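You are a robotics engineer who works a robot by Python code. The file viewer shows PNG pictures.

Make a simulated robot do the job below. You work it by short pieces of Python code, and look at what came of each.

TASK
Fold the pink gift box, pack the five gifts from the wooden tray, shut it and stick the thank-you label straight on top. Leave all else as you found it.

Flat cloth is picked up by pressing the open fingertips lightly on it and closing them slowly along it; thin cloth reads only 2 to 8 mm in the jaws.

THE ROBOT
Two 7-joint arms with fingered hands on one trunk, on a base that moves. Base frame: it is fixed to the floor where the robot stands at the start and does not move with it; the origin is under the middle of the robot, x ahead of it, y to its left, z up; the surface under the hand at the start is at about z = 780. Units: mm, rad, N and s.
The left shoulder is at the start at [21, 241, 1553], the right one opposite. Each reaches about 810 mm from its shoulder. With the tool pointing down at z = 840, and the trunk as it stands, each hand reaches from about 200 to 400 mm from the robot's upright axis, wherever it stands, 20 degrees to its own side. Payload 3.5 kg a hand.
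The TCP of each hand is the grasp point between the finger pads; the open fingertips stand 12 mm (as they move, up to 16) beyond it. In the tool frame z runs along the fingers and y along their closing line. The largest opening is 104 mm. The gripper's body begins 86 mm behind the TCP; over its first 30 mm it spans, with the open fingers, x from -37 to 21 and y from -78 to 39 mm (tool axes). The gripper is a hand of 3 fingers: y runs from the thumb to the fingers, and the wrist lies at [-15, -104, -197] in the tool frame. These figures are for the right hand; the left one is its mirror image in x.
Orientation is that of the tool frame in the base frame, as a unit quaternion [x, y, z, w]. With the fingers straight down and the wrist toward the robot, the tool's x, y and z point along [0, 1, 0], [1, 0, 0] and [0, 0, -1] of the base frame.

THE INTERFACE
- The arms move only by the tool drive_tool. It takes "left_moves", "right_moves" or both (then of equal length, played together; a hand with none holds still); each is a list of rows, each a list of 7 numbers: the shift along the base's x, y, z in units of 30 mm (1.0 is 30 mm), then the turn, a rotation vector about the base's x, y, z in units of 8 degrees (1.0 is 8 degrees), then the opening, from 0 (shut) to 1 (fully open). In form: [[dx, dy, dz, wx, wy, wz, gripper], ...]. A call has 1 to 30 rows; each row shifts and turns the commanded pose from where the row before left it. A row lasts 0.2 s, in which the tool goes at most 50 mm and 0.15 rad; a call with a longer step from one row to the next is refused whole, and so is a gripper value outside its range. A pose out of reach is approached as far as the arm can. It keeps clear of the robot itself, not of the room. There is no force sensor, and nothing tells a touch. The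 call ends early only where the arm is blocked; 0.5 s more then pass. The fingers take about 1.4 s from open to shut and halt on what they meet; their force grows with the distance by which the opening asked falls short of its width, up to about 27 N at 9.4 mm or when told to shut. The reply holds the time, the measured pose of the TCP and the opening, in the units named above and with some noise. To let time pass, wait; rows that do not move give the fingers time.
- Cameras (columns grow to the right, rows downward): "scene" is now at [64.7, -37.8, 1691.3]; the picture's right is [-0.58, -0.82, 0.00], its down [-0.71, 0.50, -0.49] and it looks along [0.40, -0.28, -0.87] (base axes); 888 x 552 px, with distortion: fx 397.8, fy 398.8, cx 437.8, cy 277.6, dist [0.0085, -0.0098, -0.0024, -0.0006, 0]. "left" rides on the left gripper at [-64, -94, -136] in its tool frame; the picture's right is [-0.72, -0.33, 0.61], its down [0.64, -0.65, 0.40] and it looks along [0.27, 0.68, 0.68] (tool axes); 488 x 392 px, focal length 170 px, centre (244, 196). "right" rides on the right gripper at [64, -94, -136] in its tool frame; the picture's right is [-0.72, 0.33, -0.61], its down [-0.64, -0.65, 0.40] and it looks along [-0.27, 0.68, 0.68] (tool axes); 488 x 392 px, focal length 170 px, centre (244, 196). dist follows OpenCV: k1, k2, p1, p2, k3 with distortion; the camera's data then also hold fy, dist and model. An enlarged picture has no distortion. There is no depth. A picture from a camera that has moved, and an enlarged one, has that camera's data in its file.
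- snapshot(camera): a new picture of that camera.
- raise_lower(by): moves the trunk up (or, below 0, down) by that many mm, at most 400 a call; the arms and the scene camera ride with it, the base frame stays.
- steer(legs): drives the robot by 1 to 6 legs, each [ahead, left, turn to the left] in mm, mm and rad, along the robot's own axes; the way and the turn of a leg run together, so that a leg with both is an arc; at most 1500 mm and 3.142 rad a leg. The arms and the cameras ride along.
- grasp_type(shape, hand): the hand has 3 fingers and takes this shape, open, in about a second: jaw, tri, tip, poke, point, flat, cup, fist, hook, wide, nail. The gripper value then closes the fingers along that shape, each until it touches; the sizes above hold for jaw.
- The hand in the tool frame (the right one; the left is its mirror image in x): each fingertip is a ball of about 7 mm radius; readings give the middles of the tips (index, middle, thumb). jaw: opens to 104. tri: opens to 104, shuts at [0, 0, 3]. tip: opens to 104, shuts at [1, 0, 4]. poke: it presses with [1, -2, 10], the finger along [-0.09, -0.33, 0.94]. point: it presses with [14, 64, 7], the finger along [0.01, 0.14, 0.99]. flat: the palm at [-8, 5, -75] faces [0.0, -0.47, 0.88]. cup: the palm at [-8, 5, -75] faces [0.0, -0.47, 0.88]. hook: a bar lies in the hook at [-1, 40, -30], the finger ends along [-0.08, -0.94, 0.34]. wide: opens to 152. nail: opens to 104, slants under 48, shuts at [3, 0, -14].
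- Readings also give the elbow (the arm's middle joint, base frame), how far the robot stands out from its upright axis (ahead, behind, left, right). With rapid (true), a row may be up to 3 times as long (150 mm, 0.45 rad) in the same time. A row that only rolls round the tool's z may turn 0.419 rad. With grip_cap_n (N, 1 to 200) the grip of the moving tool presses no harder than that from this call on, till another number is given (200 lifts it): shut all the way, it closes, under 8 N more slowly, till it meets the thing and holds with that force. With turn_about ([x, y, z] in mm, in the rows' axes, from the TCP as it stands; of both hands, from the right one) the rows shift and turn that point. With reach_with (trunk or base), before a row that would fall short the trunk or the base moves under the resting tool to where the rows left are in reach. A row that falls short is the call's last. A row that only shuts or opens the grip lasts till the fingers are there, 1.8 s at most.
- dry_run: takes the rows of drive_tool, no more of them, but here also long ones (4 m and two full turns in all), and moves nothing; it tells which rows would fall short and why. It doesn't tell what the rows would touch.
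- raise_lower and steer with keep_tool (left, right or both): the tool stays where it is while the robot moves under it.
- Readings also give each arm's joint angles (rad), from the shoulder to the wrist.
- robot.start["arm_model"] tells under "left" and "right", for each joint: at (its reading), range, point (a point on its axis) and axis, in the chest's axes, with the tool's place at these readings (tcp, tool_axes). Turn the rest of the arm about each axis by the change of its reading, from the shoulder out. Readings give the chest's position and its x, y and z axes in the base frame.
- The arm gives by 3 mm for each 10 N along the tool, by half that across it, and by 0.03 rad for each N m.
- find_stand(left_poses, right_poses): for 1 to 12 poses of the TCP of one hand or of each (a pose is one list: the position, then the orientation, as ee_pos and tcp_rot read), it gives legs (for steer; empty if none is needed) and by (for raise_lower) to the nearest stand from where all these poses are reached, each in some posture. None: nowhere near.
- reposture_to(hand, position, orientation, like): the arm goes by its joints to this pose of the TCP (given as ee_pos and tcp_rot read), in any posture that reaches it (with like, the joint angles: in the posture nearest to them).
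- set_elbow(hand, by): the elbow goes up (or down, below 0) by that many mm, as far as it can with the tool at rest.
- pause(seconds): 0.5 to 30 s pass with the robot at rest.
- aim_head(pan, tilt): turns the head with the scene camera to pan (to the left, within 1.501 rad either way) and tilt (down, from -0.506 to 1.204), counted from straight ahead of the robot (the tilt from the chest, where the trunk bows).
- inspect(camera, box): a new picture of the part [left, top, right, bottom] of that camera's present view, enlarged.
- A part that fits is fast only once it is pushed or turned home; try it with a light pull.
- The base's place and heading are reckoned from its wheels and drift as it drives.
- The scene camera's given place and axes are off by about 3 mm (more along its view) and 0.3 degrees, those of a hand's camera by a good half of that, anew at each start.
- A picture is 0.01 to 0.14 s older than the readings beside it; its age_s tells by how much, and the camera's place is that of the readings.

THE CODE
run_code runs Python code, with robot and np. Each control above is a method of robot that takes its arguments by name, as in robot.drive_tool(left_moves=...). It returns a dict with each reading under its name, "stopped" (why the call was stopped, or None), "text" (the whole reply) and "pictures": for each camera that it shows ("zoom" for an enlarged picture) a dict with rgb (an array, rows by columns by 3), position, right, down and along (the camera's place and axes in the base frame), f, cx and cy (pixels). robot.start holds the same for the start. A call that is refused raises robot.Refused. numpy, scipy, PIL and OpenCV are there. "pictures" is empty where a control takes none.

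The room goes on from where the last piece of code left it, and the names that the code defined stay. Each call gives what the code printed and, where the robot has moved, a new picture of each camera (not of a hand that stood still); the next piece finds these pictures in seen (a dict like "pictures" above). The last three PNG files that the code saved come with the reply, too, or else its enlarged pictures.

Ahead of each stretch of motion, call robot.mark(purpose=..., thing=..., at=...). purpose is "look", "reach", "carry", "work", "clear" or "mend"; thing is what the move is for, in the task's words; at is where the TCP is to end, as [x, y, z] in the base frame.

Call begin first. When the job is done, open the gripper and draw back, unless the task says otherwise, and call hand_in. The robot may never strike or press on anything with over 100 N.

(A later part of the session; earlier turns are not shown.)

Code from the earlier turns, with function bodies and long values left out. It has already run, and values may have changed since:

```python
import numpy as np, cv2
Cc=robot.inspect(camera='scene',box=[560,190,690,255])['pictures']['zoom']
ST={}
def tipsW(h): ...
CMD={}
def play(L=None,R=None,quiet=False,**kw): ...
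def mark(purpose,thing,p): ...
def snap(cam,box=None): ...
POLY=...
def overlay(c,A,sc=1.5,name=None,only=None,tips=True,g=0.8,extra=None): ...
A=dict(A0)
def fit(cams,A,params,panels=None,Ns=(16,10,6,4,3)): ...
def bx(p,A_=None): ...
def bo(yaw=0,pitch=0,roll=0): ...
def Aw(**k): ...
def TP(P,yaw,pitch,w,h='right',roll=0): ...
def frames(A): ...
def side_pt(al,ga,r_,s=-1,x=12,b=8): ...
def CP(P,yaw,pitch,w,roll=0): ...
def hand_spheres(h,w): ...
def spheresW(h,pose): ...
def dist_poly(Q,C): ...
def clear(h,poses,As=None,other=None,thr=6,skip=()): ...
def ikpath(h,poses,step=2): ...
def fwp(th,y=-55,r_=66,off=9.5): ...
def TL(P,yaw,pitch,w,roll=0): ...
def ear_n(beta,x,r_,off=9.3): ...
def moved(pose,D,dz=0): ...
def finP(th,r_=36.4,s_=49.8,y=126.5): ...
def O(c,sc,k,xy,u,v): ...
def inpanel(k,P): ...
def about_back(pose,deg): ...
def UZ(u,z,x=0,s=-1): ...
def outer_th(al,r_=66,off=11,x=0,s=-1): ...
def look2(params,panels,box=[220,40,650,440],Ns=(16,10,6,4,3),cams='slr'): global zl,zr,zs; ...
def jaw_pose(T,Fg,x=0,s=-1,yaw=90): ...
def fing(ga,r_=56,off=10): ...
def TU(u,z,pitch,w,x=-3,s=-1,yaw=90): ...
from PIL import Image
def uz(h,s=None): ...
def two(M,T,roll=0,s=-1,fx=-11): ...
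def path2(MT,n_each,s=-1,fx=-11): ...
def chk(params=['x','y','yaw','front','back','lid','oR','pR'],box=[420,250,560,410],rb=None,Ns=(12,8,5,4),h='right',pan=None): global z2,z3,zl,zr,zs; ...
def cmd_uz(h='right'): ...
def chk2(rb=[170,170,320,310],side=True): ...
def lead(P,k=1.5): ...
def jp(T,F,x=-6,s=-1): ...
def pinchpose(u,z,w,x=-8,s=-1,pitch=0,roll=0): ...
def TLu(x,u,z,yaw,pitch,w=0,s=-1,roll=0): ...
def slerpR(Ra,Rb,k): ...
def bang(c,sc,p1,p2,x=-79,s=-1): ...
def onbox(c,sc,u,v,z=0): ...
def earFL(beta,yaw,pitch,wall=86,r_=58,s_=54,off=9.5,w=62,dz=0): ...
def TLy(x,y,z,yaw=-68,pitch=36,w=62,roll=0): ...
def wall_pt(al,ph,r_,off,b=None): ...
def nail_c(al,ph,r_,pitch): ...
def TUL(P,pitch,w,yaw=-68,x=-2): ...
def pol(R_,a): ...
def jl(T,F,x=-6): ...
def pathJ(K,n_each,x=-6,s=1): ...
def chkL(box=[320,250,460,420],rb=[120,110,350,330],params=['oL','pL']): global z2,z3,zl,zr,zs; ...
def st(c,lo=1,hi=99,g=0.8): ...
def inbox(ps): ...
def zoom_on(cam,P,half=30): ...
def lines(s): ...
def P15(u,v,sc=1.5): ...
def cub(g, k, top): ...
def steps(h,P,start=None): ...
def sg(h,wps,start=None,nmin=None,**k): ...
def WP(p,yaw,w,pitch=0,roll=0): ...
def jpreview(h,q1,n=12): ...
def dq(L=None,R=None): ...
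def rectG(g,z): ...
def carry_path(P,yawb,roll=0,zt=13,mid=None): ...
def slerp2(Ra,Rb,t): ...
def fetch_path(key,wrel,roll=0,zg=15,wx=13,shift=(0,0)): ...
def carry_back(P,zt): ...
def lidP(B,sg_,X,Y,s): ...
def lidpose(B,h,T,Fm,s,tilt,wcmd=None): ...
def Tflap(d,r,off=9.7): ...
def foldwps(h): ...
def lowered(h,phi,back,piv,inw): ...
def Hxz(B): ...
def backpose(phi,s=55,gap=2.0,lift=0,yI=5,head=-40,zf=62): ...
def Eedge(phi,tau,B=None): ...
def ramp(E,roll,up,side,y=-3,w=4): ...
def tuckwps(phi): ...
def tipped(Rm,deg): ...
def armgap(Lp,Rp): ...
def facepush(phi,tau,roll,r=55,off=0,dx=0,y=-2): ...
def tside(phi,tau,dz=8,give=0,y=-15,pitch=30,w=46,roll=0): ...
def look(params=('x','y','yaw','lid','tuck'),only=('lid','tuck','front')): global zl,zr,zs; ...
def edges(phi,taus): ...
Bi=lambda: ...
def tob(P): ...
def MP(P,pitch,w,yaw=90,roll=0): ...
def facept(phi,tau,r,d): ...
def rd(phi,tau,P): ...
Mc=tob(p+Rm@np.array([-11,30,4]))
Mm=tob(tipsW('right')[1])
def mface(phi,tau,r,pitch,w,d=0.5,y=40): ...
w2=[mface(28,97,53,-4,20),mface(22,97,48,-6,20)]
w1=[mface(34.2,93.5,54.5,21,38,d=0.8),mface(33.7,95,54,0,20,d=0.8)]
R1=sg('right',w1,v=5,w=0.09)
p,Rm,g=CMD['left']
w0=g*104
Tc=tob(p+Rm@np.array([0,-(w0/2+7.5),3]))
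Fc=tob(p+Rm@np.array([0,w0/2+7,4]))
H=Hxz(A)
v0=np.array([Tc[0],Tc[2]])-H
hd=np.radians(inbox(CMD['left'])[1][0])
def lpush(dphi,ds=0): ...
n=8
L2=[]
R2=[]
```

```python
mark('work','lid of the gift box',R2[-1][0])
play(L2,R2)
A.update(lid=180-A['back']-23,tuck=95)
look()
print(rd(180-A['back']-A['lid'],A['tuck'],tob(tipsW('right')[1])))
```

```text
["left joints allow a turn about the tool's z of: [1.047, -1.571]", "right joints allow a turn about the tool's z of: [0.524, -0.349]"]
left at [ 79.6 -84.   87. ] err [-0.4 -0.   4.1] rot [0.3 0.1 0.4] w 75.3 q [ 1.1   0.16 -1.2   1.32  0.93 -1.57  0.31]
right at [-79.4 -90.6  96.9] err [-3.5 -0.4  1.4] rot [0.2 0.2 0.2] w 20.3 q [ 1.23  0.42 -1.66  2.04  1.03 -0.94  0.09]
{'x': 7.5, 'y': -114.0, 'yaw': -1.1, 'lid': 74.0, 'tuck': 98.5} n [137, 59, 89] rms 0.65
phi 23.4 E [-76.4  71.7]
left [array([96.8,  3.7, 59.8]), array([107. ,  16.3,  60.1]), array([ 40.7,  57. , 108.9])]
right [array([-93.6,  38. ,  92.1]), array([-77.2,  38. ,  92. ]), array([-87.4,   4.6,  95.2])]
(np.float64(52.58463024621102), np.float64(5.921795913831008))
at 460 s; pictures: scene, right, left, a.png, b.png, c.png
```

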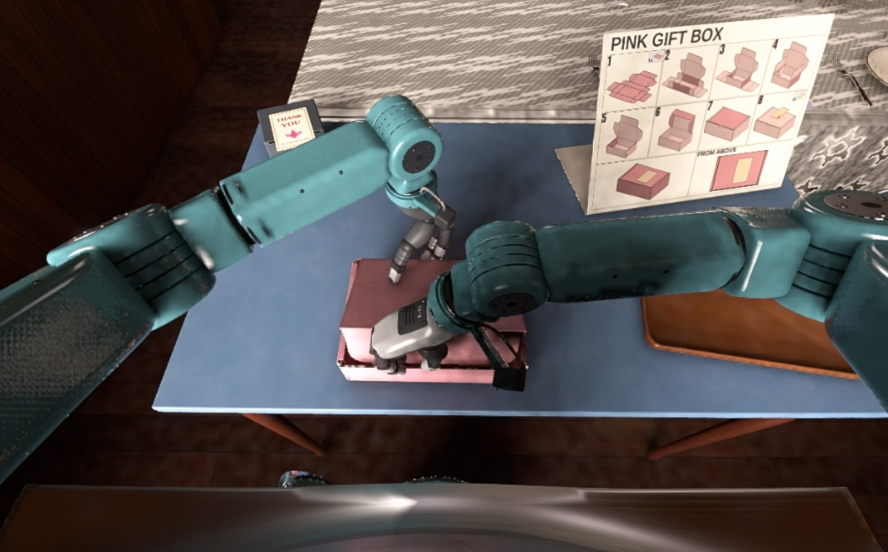

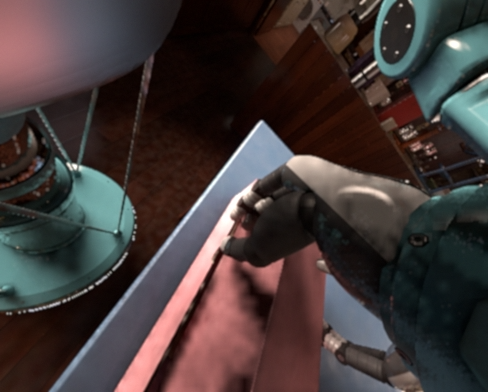

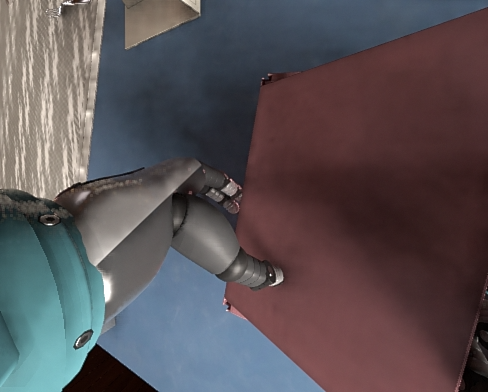

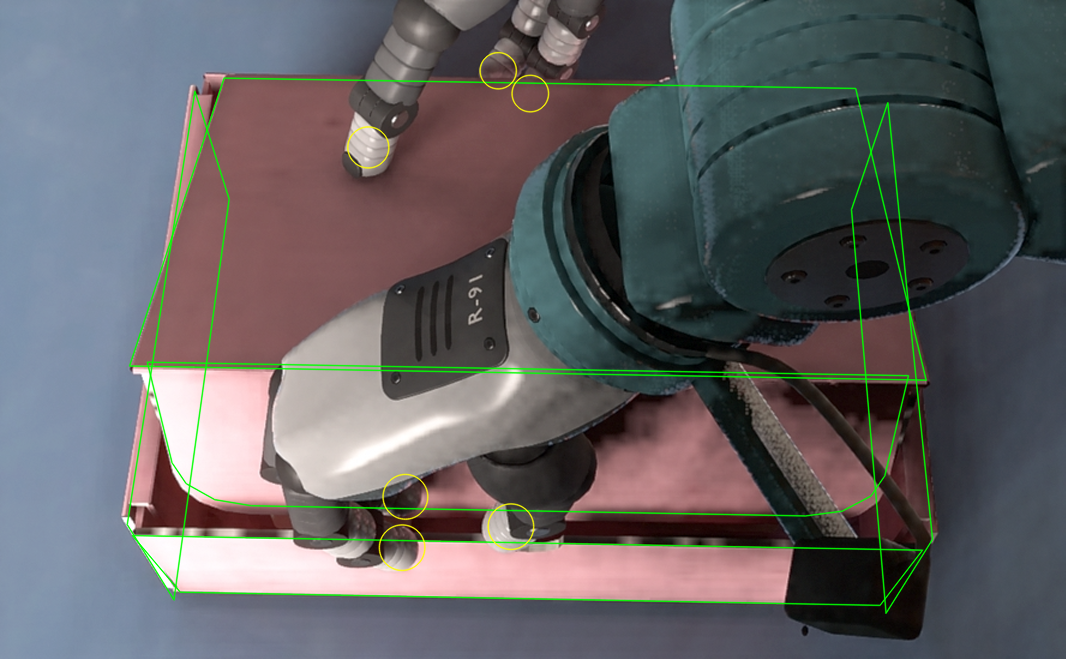

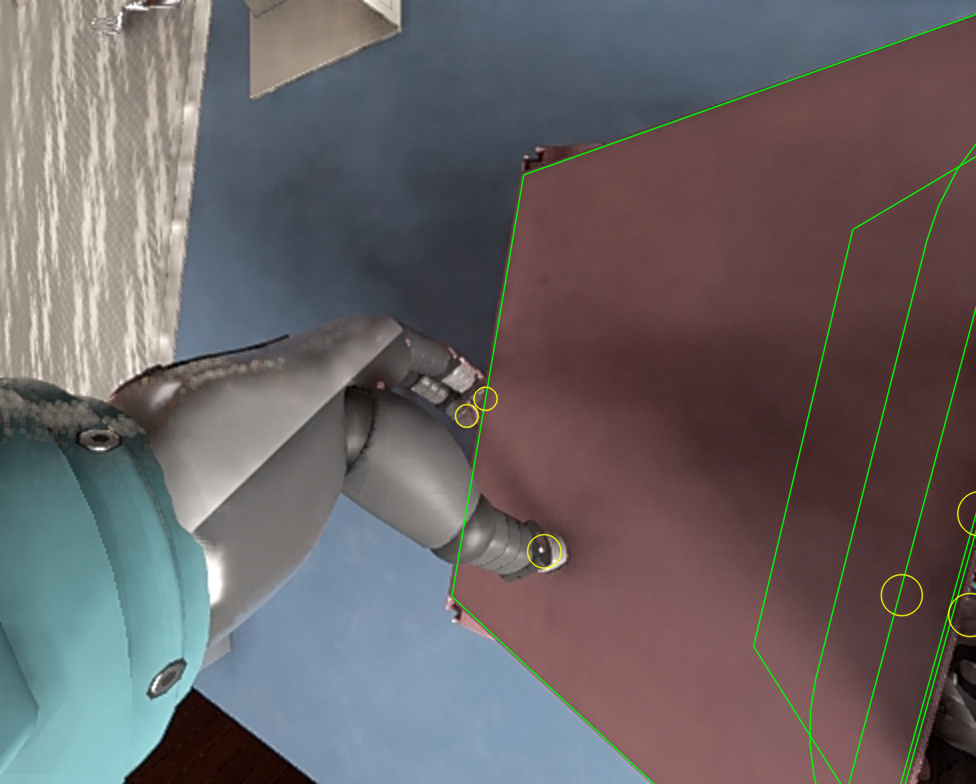

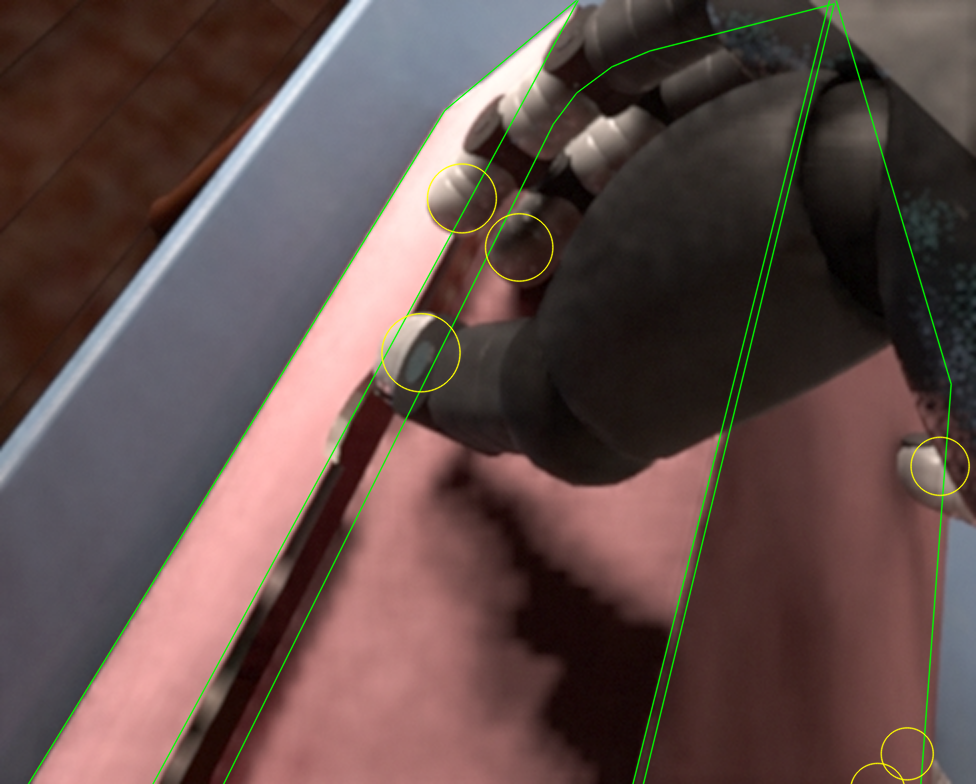

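```python
A['tuck']=96
p,Rm,g=CMD['right'];Mc=tob(p+Rm@np.array([-11,17,4]));print(Mc)
Ra=[MP([Mc[0]-3,40,Mc[2]-1],-4,20),MP([Mc[0]-7,40,Mc[2]-1],-4,20),MP([Mc[0]-12,40,Mc[2]+2],-4,20)]
HL=CP([-52,0,150],90,0,80)
Rb=sg('right',[CP([-94,18,122],90,-2,36),CP([-80,8,147],90,0,62),HL],start=Ra[-1],v=16)
R3=Ra+Rb;n=len(R3)
L3=[lpush(-12.5-x) for x in np.interp(np.arange(1,n+1),[0,3,n],[0,4,9])]
print(n,steps('right',R3),dq(L3,R3))
mark('work','lid of the gift box',R3[-1][0])
play(L3,R3)
A.update(lid=180-A['back']-16,tuck=92)
look(('x','y','yaw','lid'))
```

```text
[-72.89  38.95  90.33]
9 (np.float64(16.050324272617416), 0.01961756320199249) every row is in reach
["left joints allow a turn about the tool's z of: [1.222, -1.047]", "right joints allow a turn about the tool's z of: [1.571, -1.222]"]
left at [ 80.  -84.5  81.9] err [ 2.9 -2.5  3. ] rot [0.3 0.5 0.1] w 73.0 q [ 1.06  0.24 -1.19  1.45  0.89 -1.5   0.34]
right at [ -45.8 -113.1  150.8] err [-1.3 -0.1  0.8] rot [0.2 0.1 0.1] w 76.8 q [ 1.33  0.56 -1.58  2.08  1.25 -0.9  -0.03]
{'x': 3.8, 'y': -112.3, 'yaw': -1.0, 'lid': 82.7} n [189, 73, 132] rms 0.82
phi 14.7 E [-81.7  48.1]
left [array([98.6,  0.9, 58.8]), array([109.3,  14.8,  59.9]), array([45.5, 56. , 97.8])]
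right [array([-55.8,  44.2, 147. ]), array([-39.2,  44.3, 147.1]), array([-50. , -47.2, 147.4])]
at 462 s; pictures: scene, right, left, a.png, b.png, c.png
```

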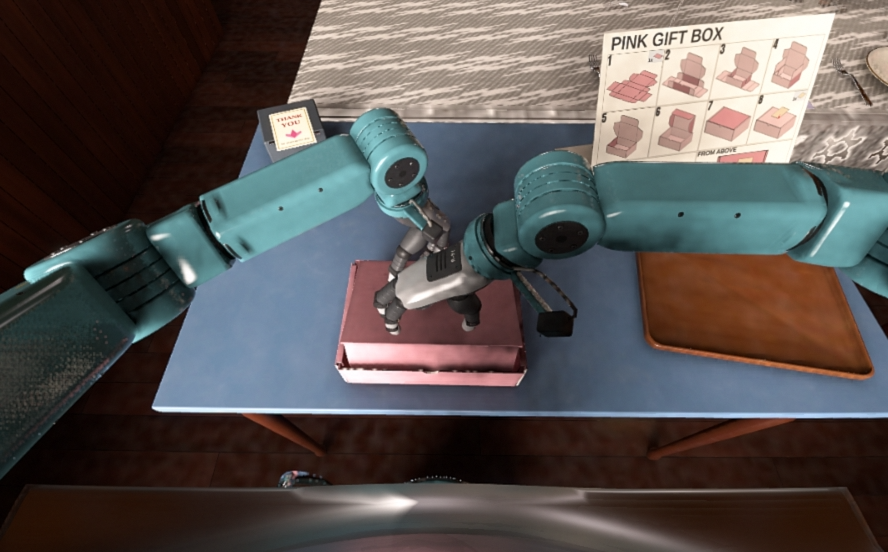

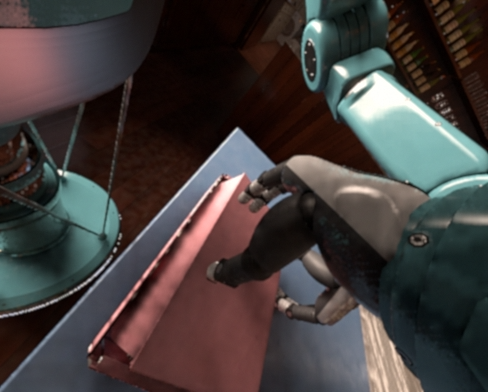

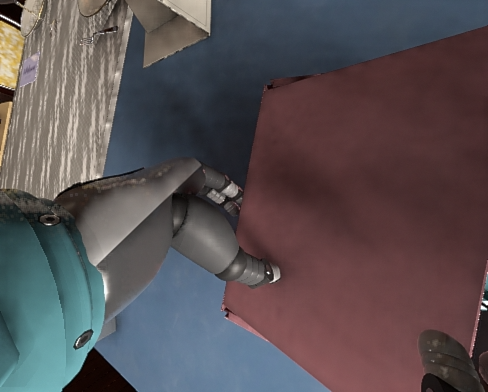

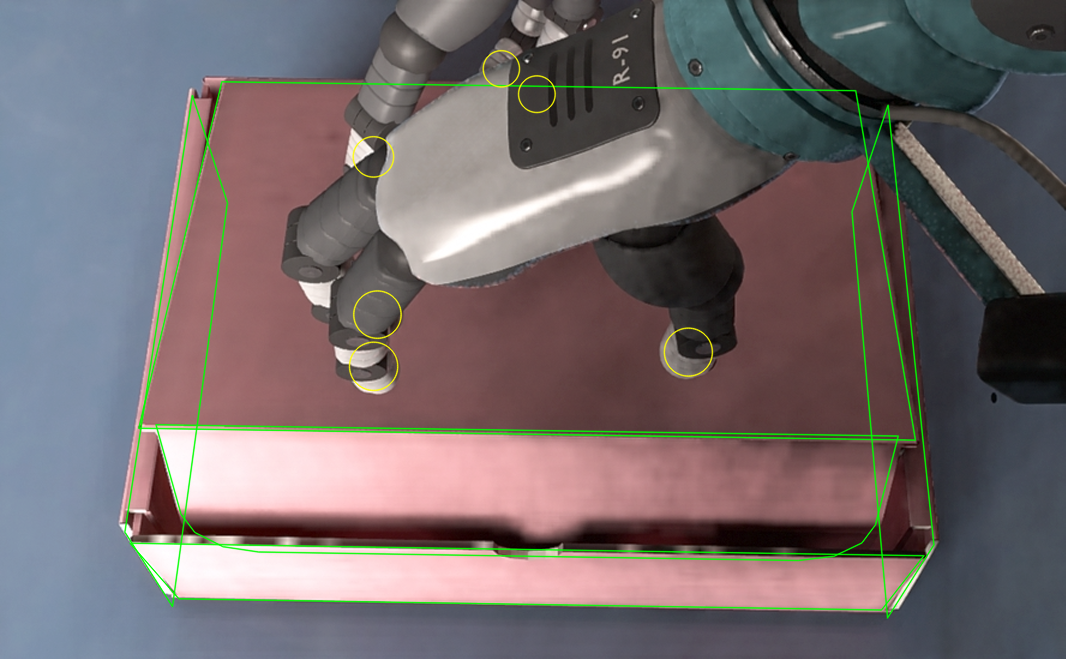

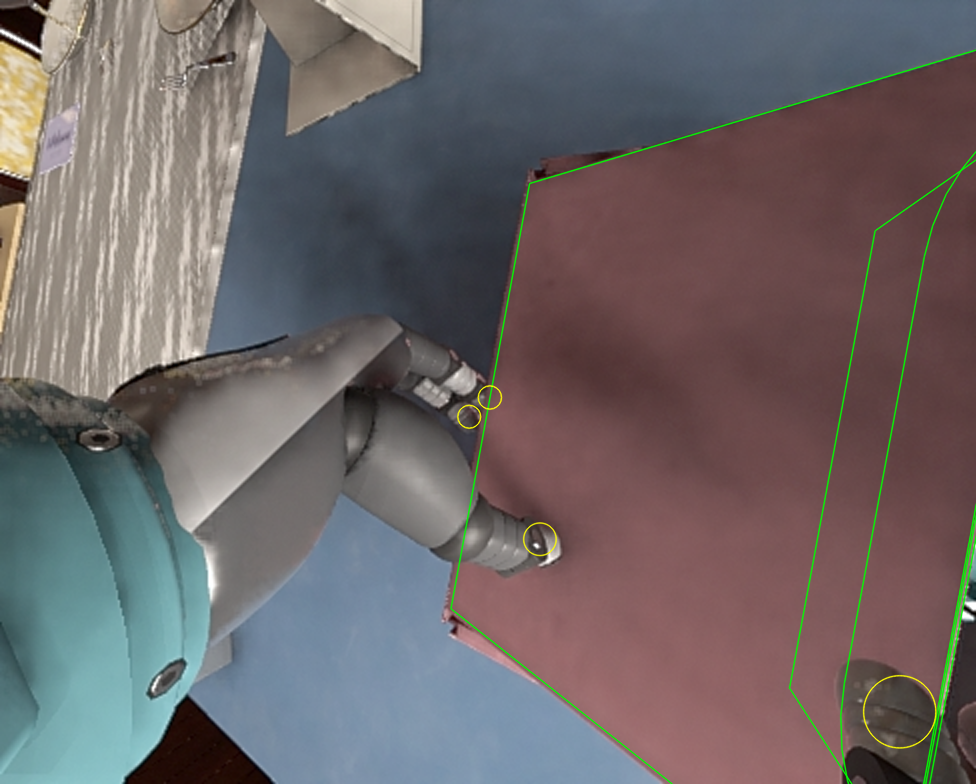

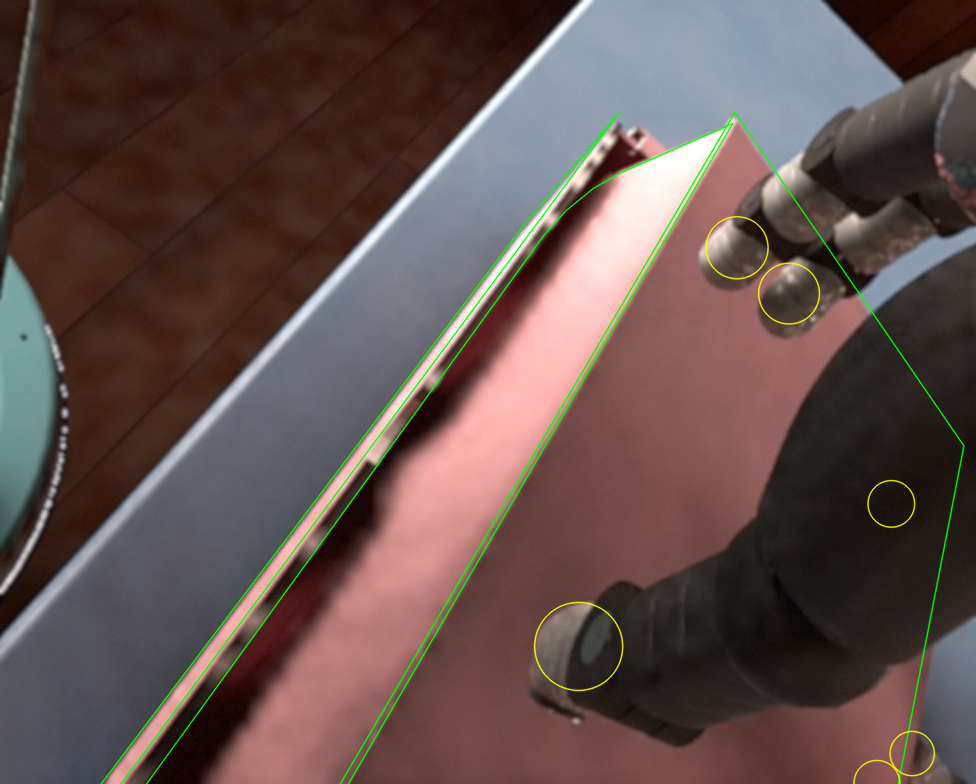

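```python
R4=sg('right',[CP([-51,0,129],90,0,80)],v=12)
R4+=sg('right',[CP([-53.5,0,108],90,0,80),CP([-55,0,88],90,0,80)],start=R4[-1],v=6)
print(len(R4),dq(None,R4))
mark('work','lid of the gift box',R4[-1][0])
play(None,R4)
A.update(lid=180-A['back']-0.5,tuck=82)
zs=zoom_on('scene',bx([-20,0,70]),125);zl=snap('left');zr=snap('right')
fit([zs,zl,zr],A,['x','y','yaw','lid'],['lid','front','back','oL','oR']);print('phi',180-A['back']-A['lid'])
overlay(zs,None,1.2,'a.png');overlay(zl,None,2,'b.png');overlay(zr,A,2,'c.png',only=['lid','front'])
for h in ('left','right'): print(h,[tob(t).round(1) for t in tipsW(h)])
```

```text
9 every row is in reach
["right joints allow a turn about the tool's z of: [1.571, -0.698]"]
left at [ 76.4 -82.5  79.1] err [-0.7 -0.5  0.2] rot [0.1 0.1 0.1] w 79.1 q [ 1.05  0.24 -1.19  1.46  0.88 -1.49  0.35]
right at [ -52.5 -111.7   89.9] err [-1.3 -0.3  1.9] rot [ 0.3  0.  -0.1] w 77.1 q [ 1.21  0.53 -1.64  2.    1.11 -0.81 -0.07]
{'x': 3.3, 'y': -112.3, 'yaw': -1.2, 'lid': 96.7} n [175, 99, 151] rms 0.59
phi 0.6471911387521061
left [array([98. ,  2.3, 55.4]), array([109.7,  14.3,  56.2]), array([38.5, 59. , 96.8])]
right [array([-62.1,  46.7,  88. ]), array([-44. ,  46. ,  86.1]), array([-55.4, -48.8,  86.3])]
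at 464 s; pictures: scene, right, left, a.png, b.png, c.png
```

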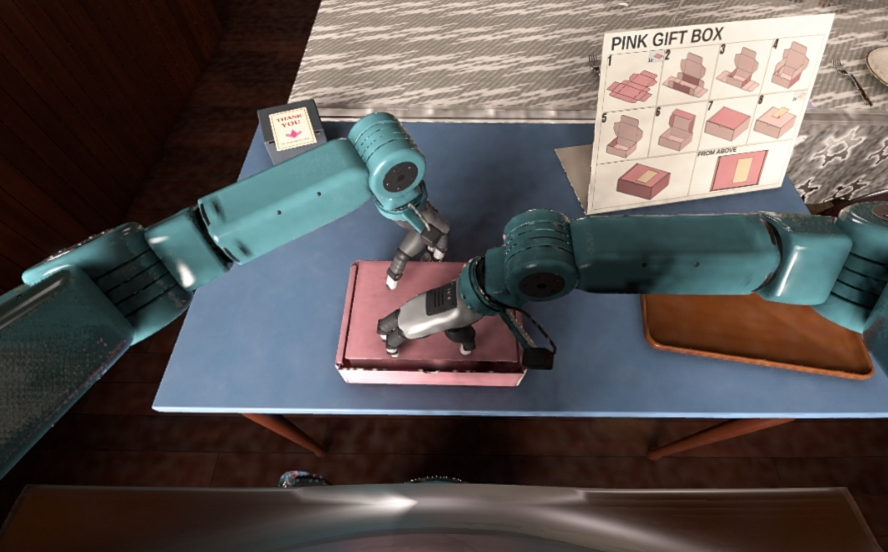

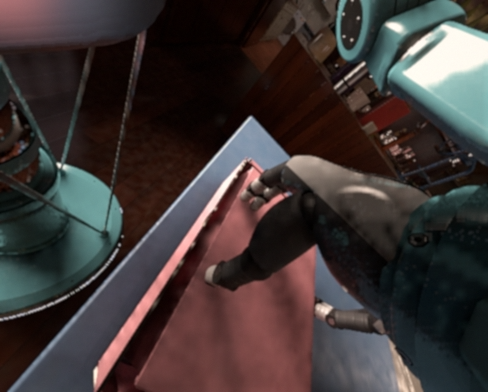

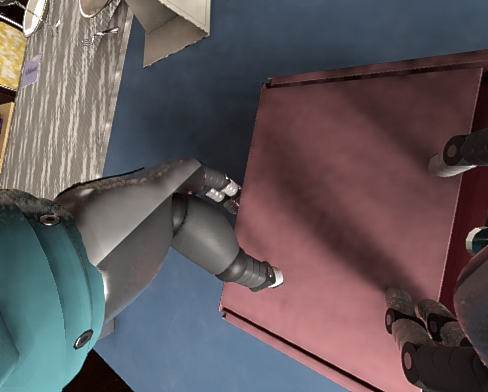

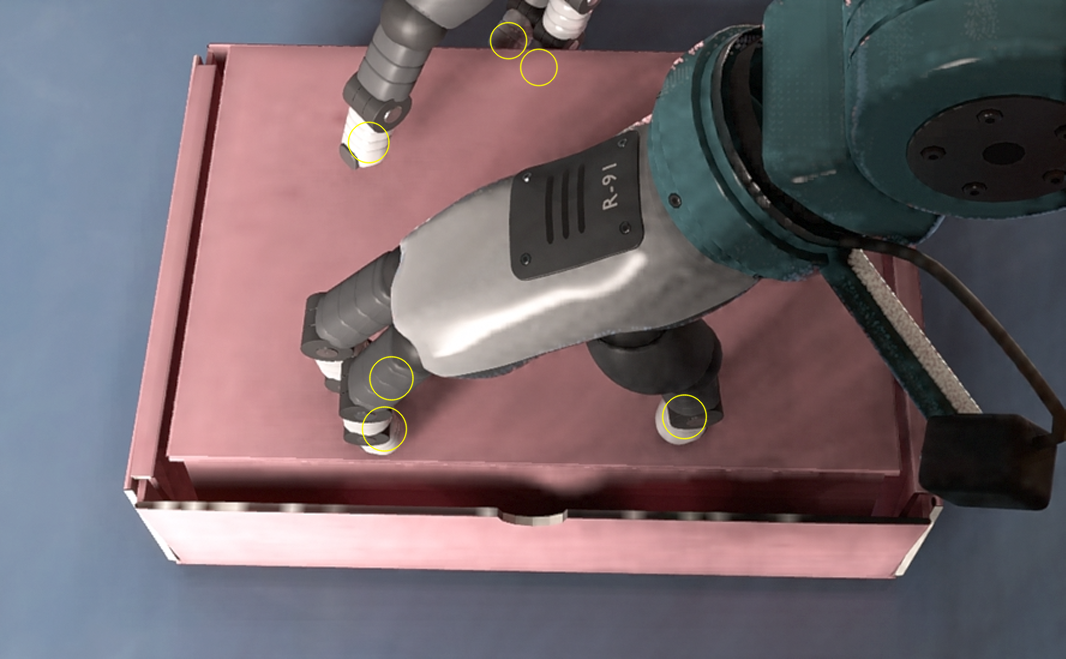

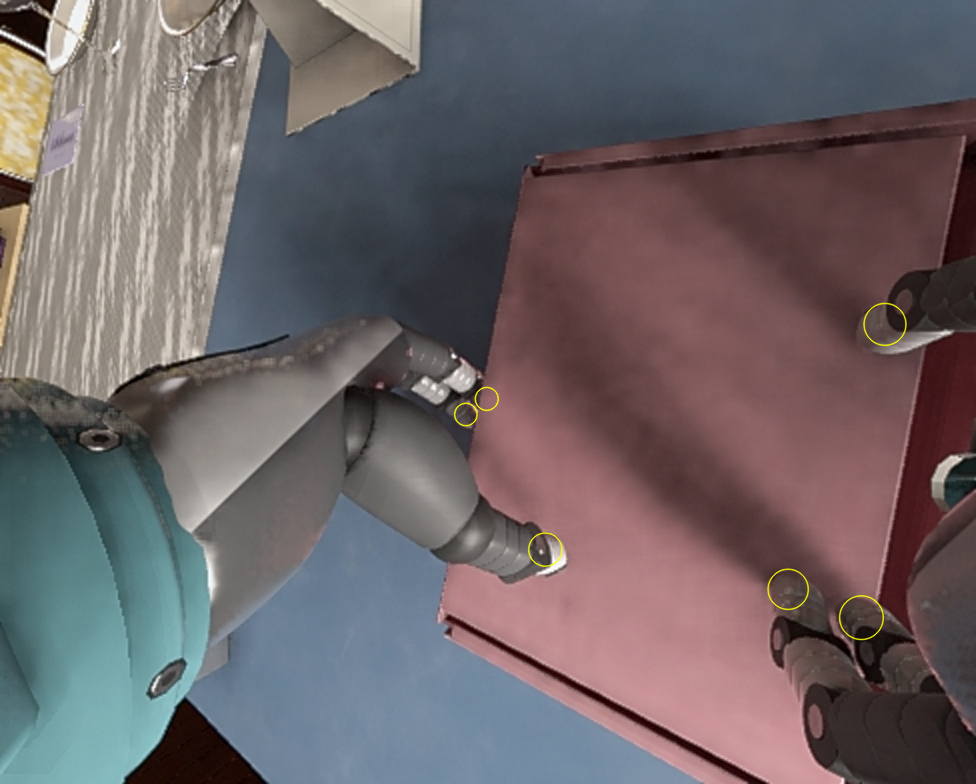

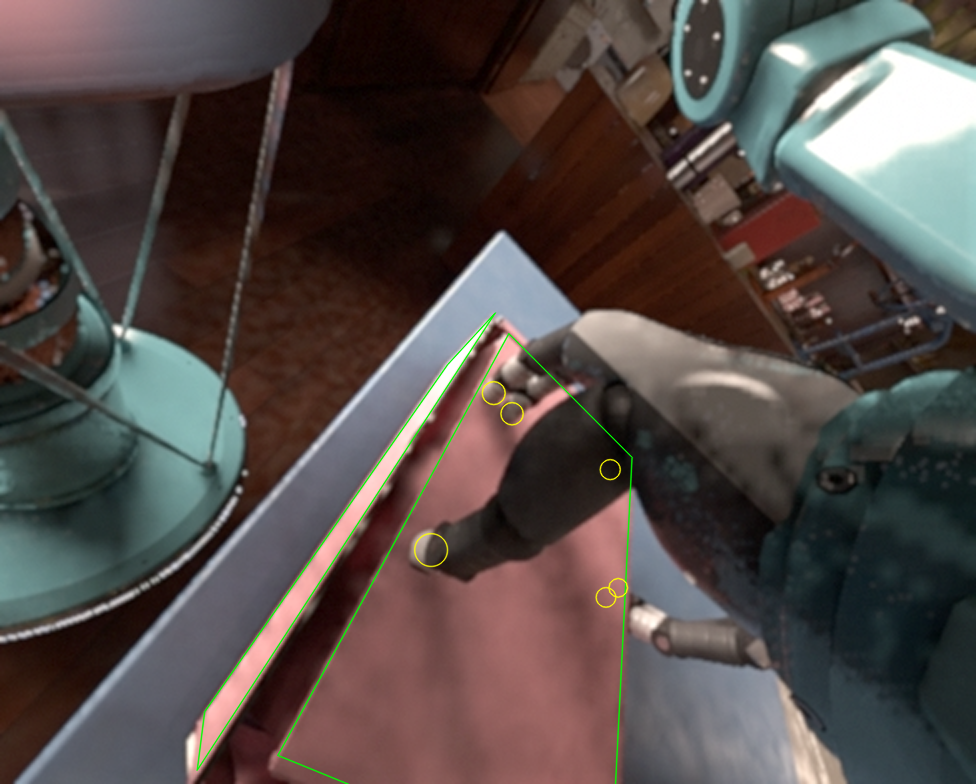

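```python
R5=sg('right',[CP([-55,0,98],90,0,80)],v=5);R5+=sg('right',[CP([-55,-6,130],90,0,80)],start=R5[-1],v=16)
mark('clear','lid of the gift box',R5[-1][0])
play(None,R5)
zs=zoom_on('scene',bx([-20,0,70]),125);zl=snap('left');zr=snap('right')
fit([zs,zl,zr],A,['x','y','yaw','lid'],['lid','front','back','oL','oR']);print('phi',180-A['back']-A['lid'])
overlay(zs,None,1.2,'a.png');overlay(zl,None,2,'b.png');overlay(zr,A,2,'c.png',only=['lid','front'])
for h in ('left','right'): print(h,[tob(t).round(1) for t in tipsW(h)])
```

```text
["right joints allow a turn about the tool's z of: [1.396, -1.222]"]
left at [ 76.6 -82.6  79. ] err [-0.5 -0.6  0.1] rot [0.1 0.1 0.1] w 79.1 q [ 1.05  0.24 -1.19  1.46  0.88 -1.49  0.35]
right at [ -51.9 -117.7  131.3] err [-0.1 -0.6  1.3] rot [0.2 0.  0.2] w 78.9 q [ 1.28  0.57 -1.59  2.08  1.19 -0.88 -0.04]
{'x': 2.9, 'y': -112.6, 'yaw': -1.4, 'lid': 96.1} n [149, 114, 175] rms 0.7
phi 1.3013458533867208
left [array([98.6,  2.8, 55.3]), array([110.2,  14.9,  56.1]), array([38.9, 59.4, 96.7])]
right [array([-61.4,  40.7, 127.5]), array([-43.1,  40.2, 127.3]), array([-54.2, -54.7, 127.9])]
at 466 s; pictures: scene, right, a.png, b.png, c.png
```

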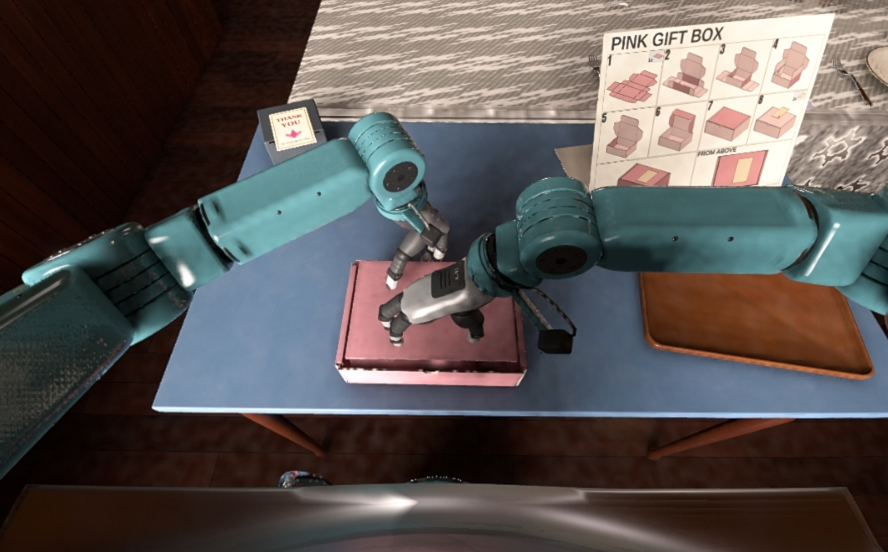

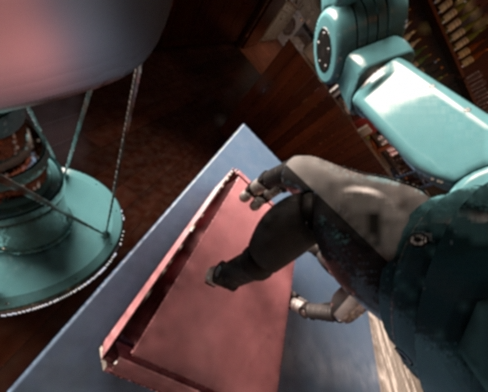

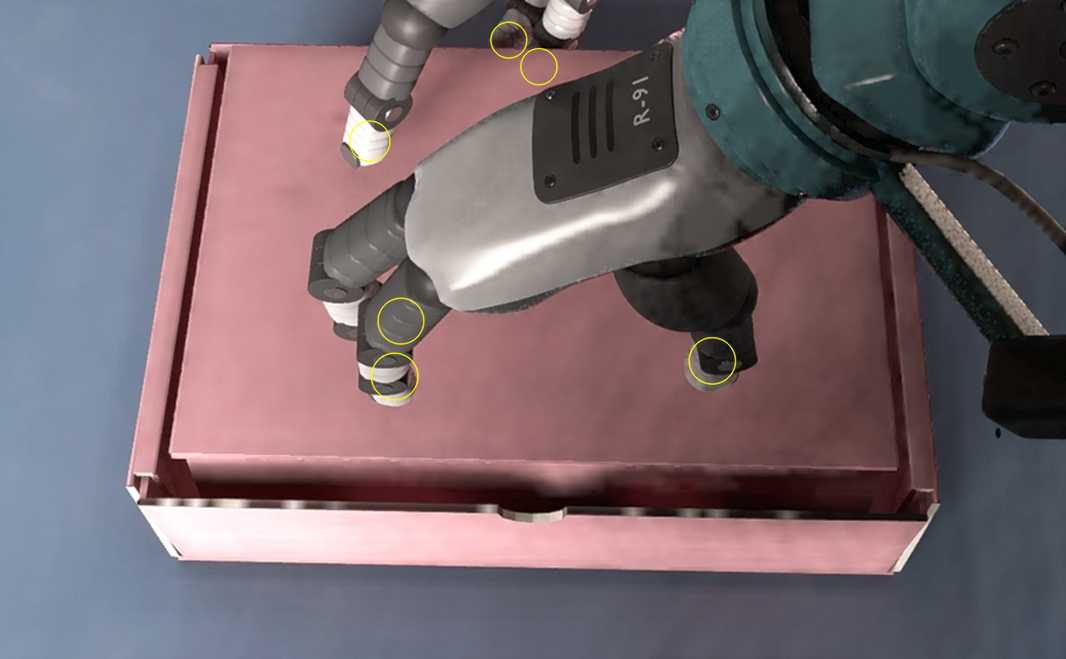

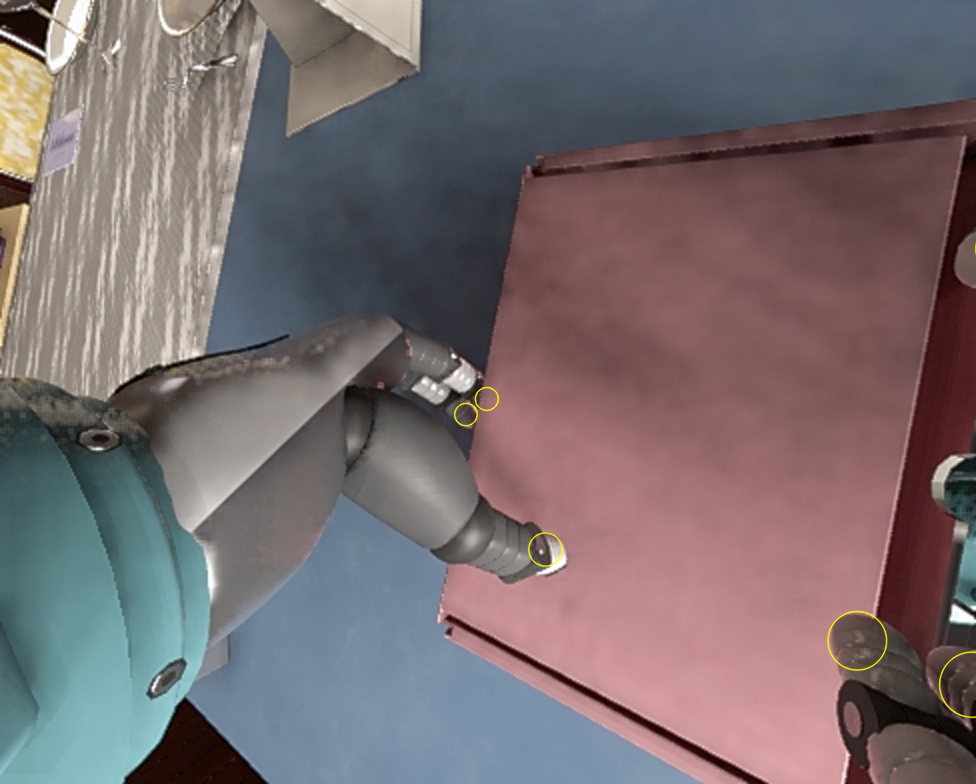

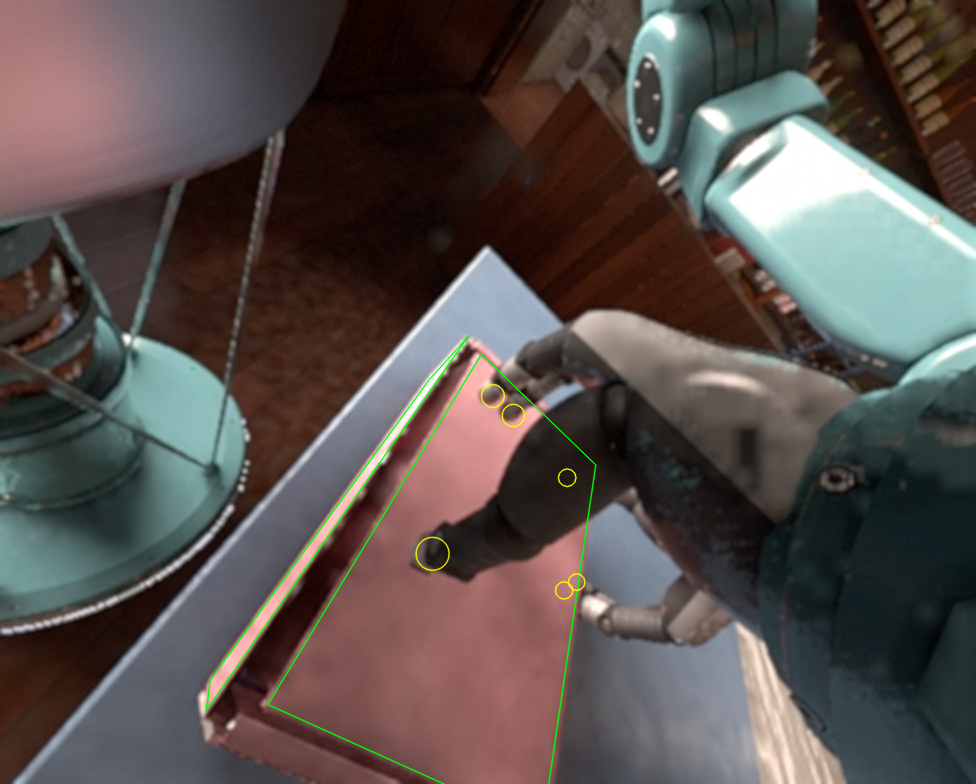

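```python
for k in POLY: print(k,np.round(POLY[k],1).tolist())
B=dict(A);B['lid']=96
fit([zs,zl,zr],B,['x','y','yaw','lid','front','back'],['lid','front','back','oL','oR'])
Image.fromarray(Cc['rgb']).save('a.png')
z1=zoom_on('scene',bx([-75,120,60]),28);z2=zoom_on('scene',bx([85,120,70]),28)
overlay(z1,None,1,'b.png');overlay(z2,None,1,'c.png')
```

```text
base [[-81, -128], [81, -128], [81, 128], [-81, 128]]
front [[-159.0, -125.3], [-81.0, -125.3], [-81.0, 125.3], [-159.0, 125.3]]
back [[81.0, -125.3], [159.0, -125.3], [159.0, 125.3], [81.0, 125.3]]
lid [[159.0, -117.7], [318.5, -117.7], [318.5, 117.7], [159.0, 117.7]]
tuck [[318.5, -112.5], [368.0, -112.5], [379.0, -109.6], [387.5, -101.5], [390.5, -90.0], [390.5, 90.0], [387.5, 101.5], [379.0, 109.6], [368.0, 112.5], [318.5, 112.5]]
eBL [[84.5, 125.3], [84.5, 199.0], [88.0, 202.5], [141.5, 202.5], [154.0, 177.5], [157.0, 125.3]]
eFL [[-84.5, 125.3], [-84.5, 199.0], [-88.0, 202.5], [-141.5, 202.5], [-154.0, 177.5], [-157.0, 125.3]]
oL [[-83, 128], [83, 128], [83, 207], [-83, 207]]
bL [[-79.0, 207.0], [79.0, 207.0], [79.0, 213.3], [-79.0, 213.3]]
iL [[-79.0, 213.3], [79.0, 213.3], [76.0, 289.5], [59.0, 289.5], [57.0, 292.5], [29.0, 292.5], [27.0, 289.5], [-27.0, 289.5], [-29.0, 292.5], [-57.0, 292.5], [-59.0, 289.5], [-76.0, 289.5]]
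dL [[162.0, 117.7], [163.0, 126.0], [168.0, 139.0], [179.0, 152.0], [200.0, 169.0], [229.0, 186.0], [287.5, 186.0], [312.0, 117.7]]
eBR [[84.5, -125.3], [84.5, -199.0], [88.0, -202.5], [141.5, -202.5], [154.0, -177.5], [157.0, -125.3]]
eFR [[-84.5, -125.3], [-84.5, -199.0], [-88.0, -202.5], [-141.5, -202.5], [-154.0, -177.5], [-157.0, -125.3]]
oR [[-83, -128], [83, -128], [83, -207], [-83, -207]]
bR [[-79.0, -207.0], [79.0, -207.0], [79.0, -213.3], [-79.0, -213.3]]
iR [[-79.0, -213.3], [79.0, -213.3], [76.0, -289.5], [59.0, -289.5], [57.0, -292.5], [29.0, -292.5], [27.0, -289.5], [-27.0, -289.5], [-29.0, -292.5], [-57.0, -292.5], [-59.0, -289.5], [-76.0, -289.5]]
dR [[162.0, -117.7], [163.0, -126.0], [168.0, -139.0], [179.0, -152.0], [200.0, -169.0], [229.0, -186.0], [287.5, -186.0], [312.0, -117.7]]
s0 [[26.5, 119.5], [59.5, 119.5], [59.5, 124.0], [26.5, 124.0]]
s1 [[-59.5, 119.5], [-26.5, 119.5], [-26.5, 124.0], [-59.5, 124.0]]
s2 [[26.5, -119.5], [59.5, -119.5], [59.5, -124.0], [26.5, -124.0]]
s3 [[-59.5, -119.5], [-26.5, -119.5], [-26.5, -124.0], [-59.5, -124.0]]
{'x': 3.3, 'y': -112.6, 'yaw': -1.4, 'lid': 95.5, 'front': 85.4, 'back': 83.3} n [133, 116, 172] rms 0.61
at 466 s; pictures: a.png, b.png, c.png
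```

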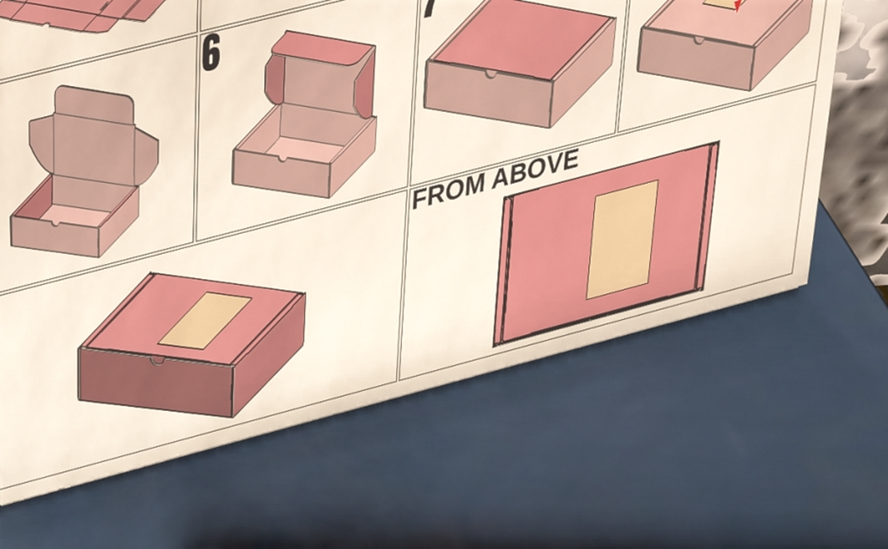

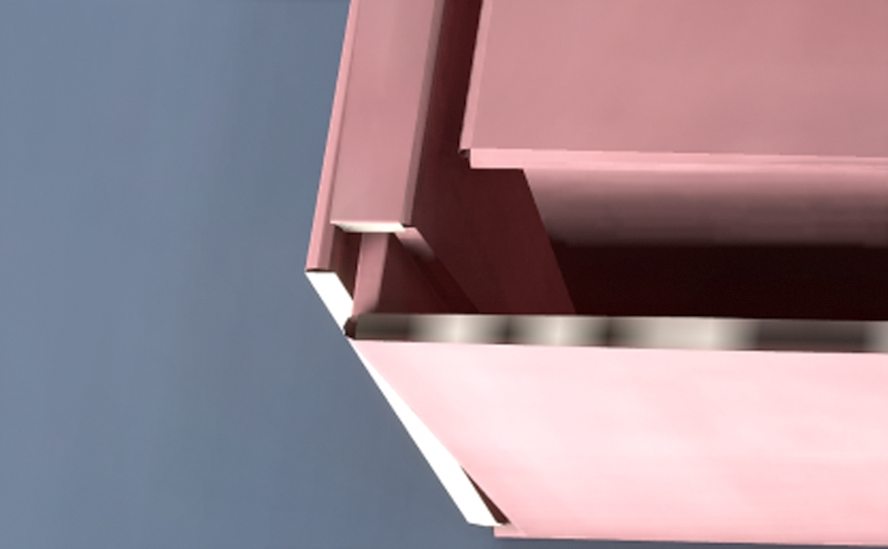

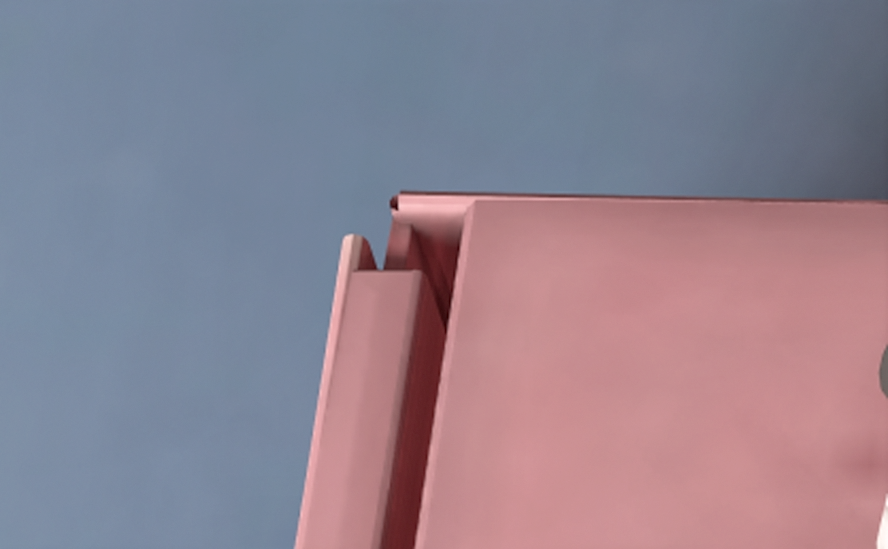

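```python
A.update(B)
Ra=sg('right',[CP([-92,0,116],94,0,80),CP([-108,2,95],96,0,80),CP([-108,2,70],96,0,80)],v=16)
Rb=sg('right',[CP([-94,2,70],96,0,80)],start=Ra[-1],v=2.4)
ex=bx([1,0,0])-bx([0,0,0]);pl=CMD['left']
La=[pl]*len(Ra);Lb=[(pl[0]-ex*13*(k+1)/len(Rb),pl[1],pl[2]) for k in range(len(Rb))]
print(len(Ra),len(Rb),dq(La+Lb,Ra+Rb))
def lookbox():
    global zs,zl,zr
    zs=zoom_on('scene',bx([-10,0,60]),125);zl=snap('left');zr=snap('right')
    fit([zs,zl,zr],A,['x','y','yaw','lid','front','back'],['lid','front','back','oL','oR']);print('phi',round(180-A['back']-A['lid'],1))
    overlay(zs,None,1.2,'a.png',tips=False);overlay(zl,A,2,'b.png',only=['lid','front','oL','oR']);overlay(zr,A,2,'c.png',only=['lid','front','oL','oR'])
    for h in ('left','right'): print(h,[tob(t).round(1) for t in tipsW(h)])
```

```text
6 6 every row is in reach
at 466 s; pictures: scene
```

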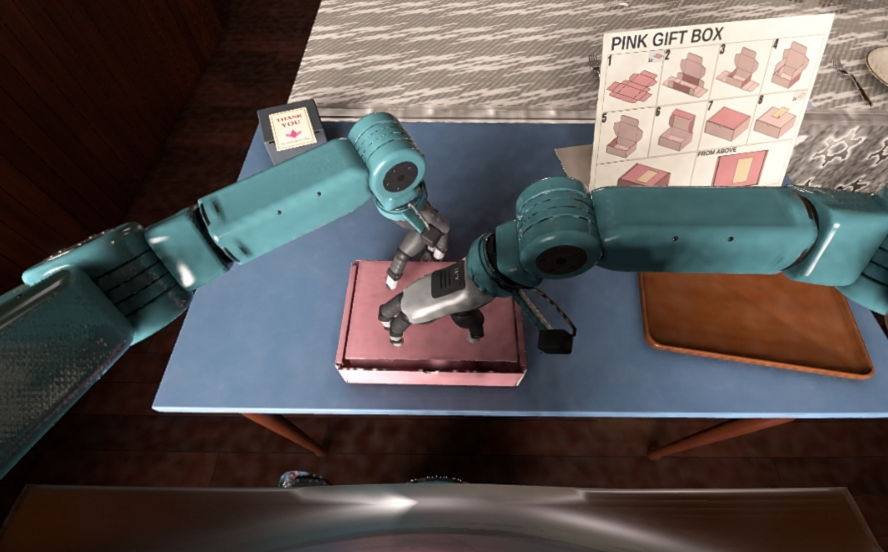

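```python
mark('work','front and back walls of the gift box',Rb[-1][0])
play(La+Lb,Ra+Rb)
A.update(front=88,back=87,lid=92)
lookbox()
```

```text
["left joints allow a turn about the tool's z of: [1.222, -1.92]", "right joints allow a turn about the tool's z of: [0.698, -0.698]"]
left at [ 65.8 -81.2  80.3] err [1.7 0.5 1.4] rot [ 0.1 -0.3  0.4] w 78.3 q [ 1.03  0.27 -1.19  1.52  0.86 -1.51  0.39]
right at [ -92.7 -107.6   71. ] err [-2.1  0.7  1. ] rot [0.2 0.1 0.1] w 82.9 q [ 1.16  0.52 -1.71  2.05  1.05 -0.8  -0.09]
{'x': -1.6, 'y': -112.6, 'yaw': -1.5, 'lid': 96.0, 'front': 88.6, 'back': 82.6} n [126, 122, 89] rms 0.52
phi 1.3
left [array([96.8,  2.3, 55.7]), array([104.2,  16.5,  57.7]), array([32.2, 60.4, 97.8])]
right [array([-102.7,   48.7,   67.3]), array([-86.9,  51.1,  67.2]), array([-87.9, -45.4,  67.2])]
at 469 s; pictures: scene, right, left, a.png, b.png, c.png
```

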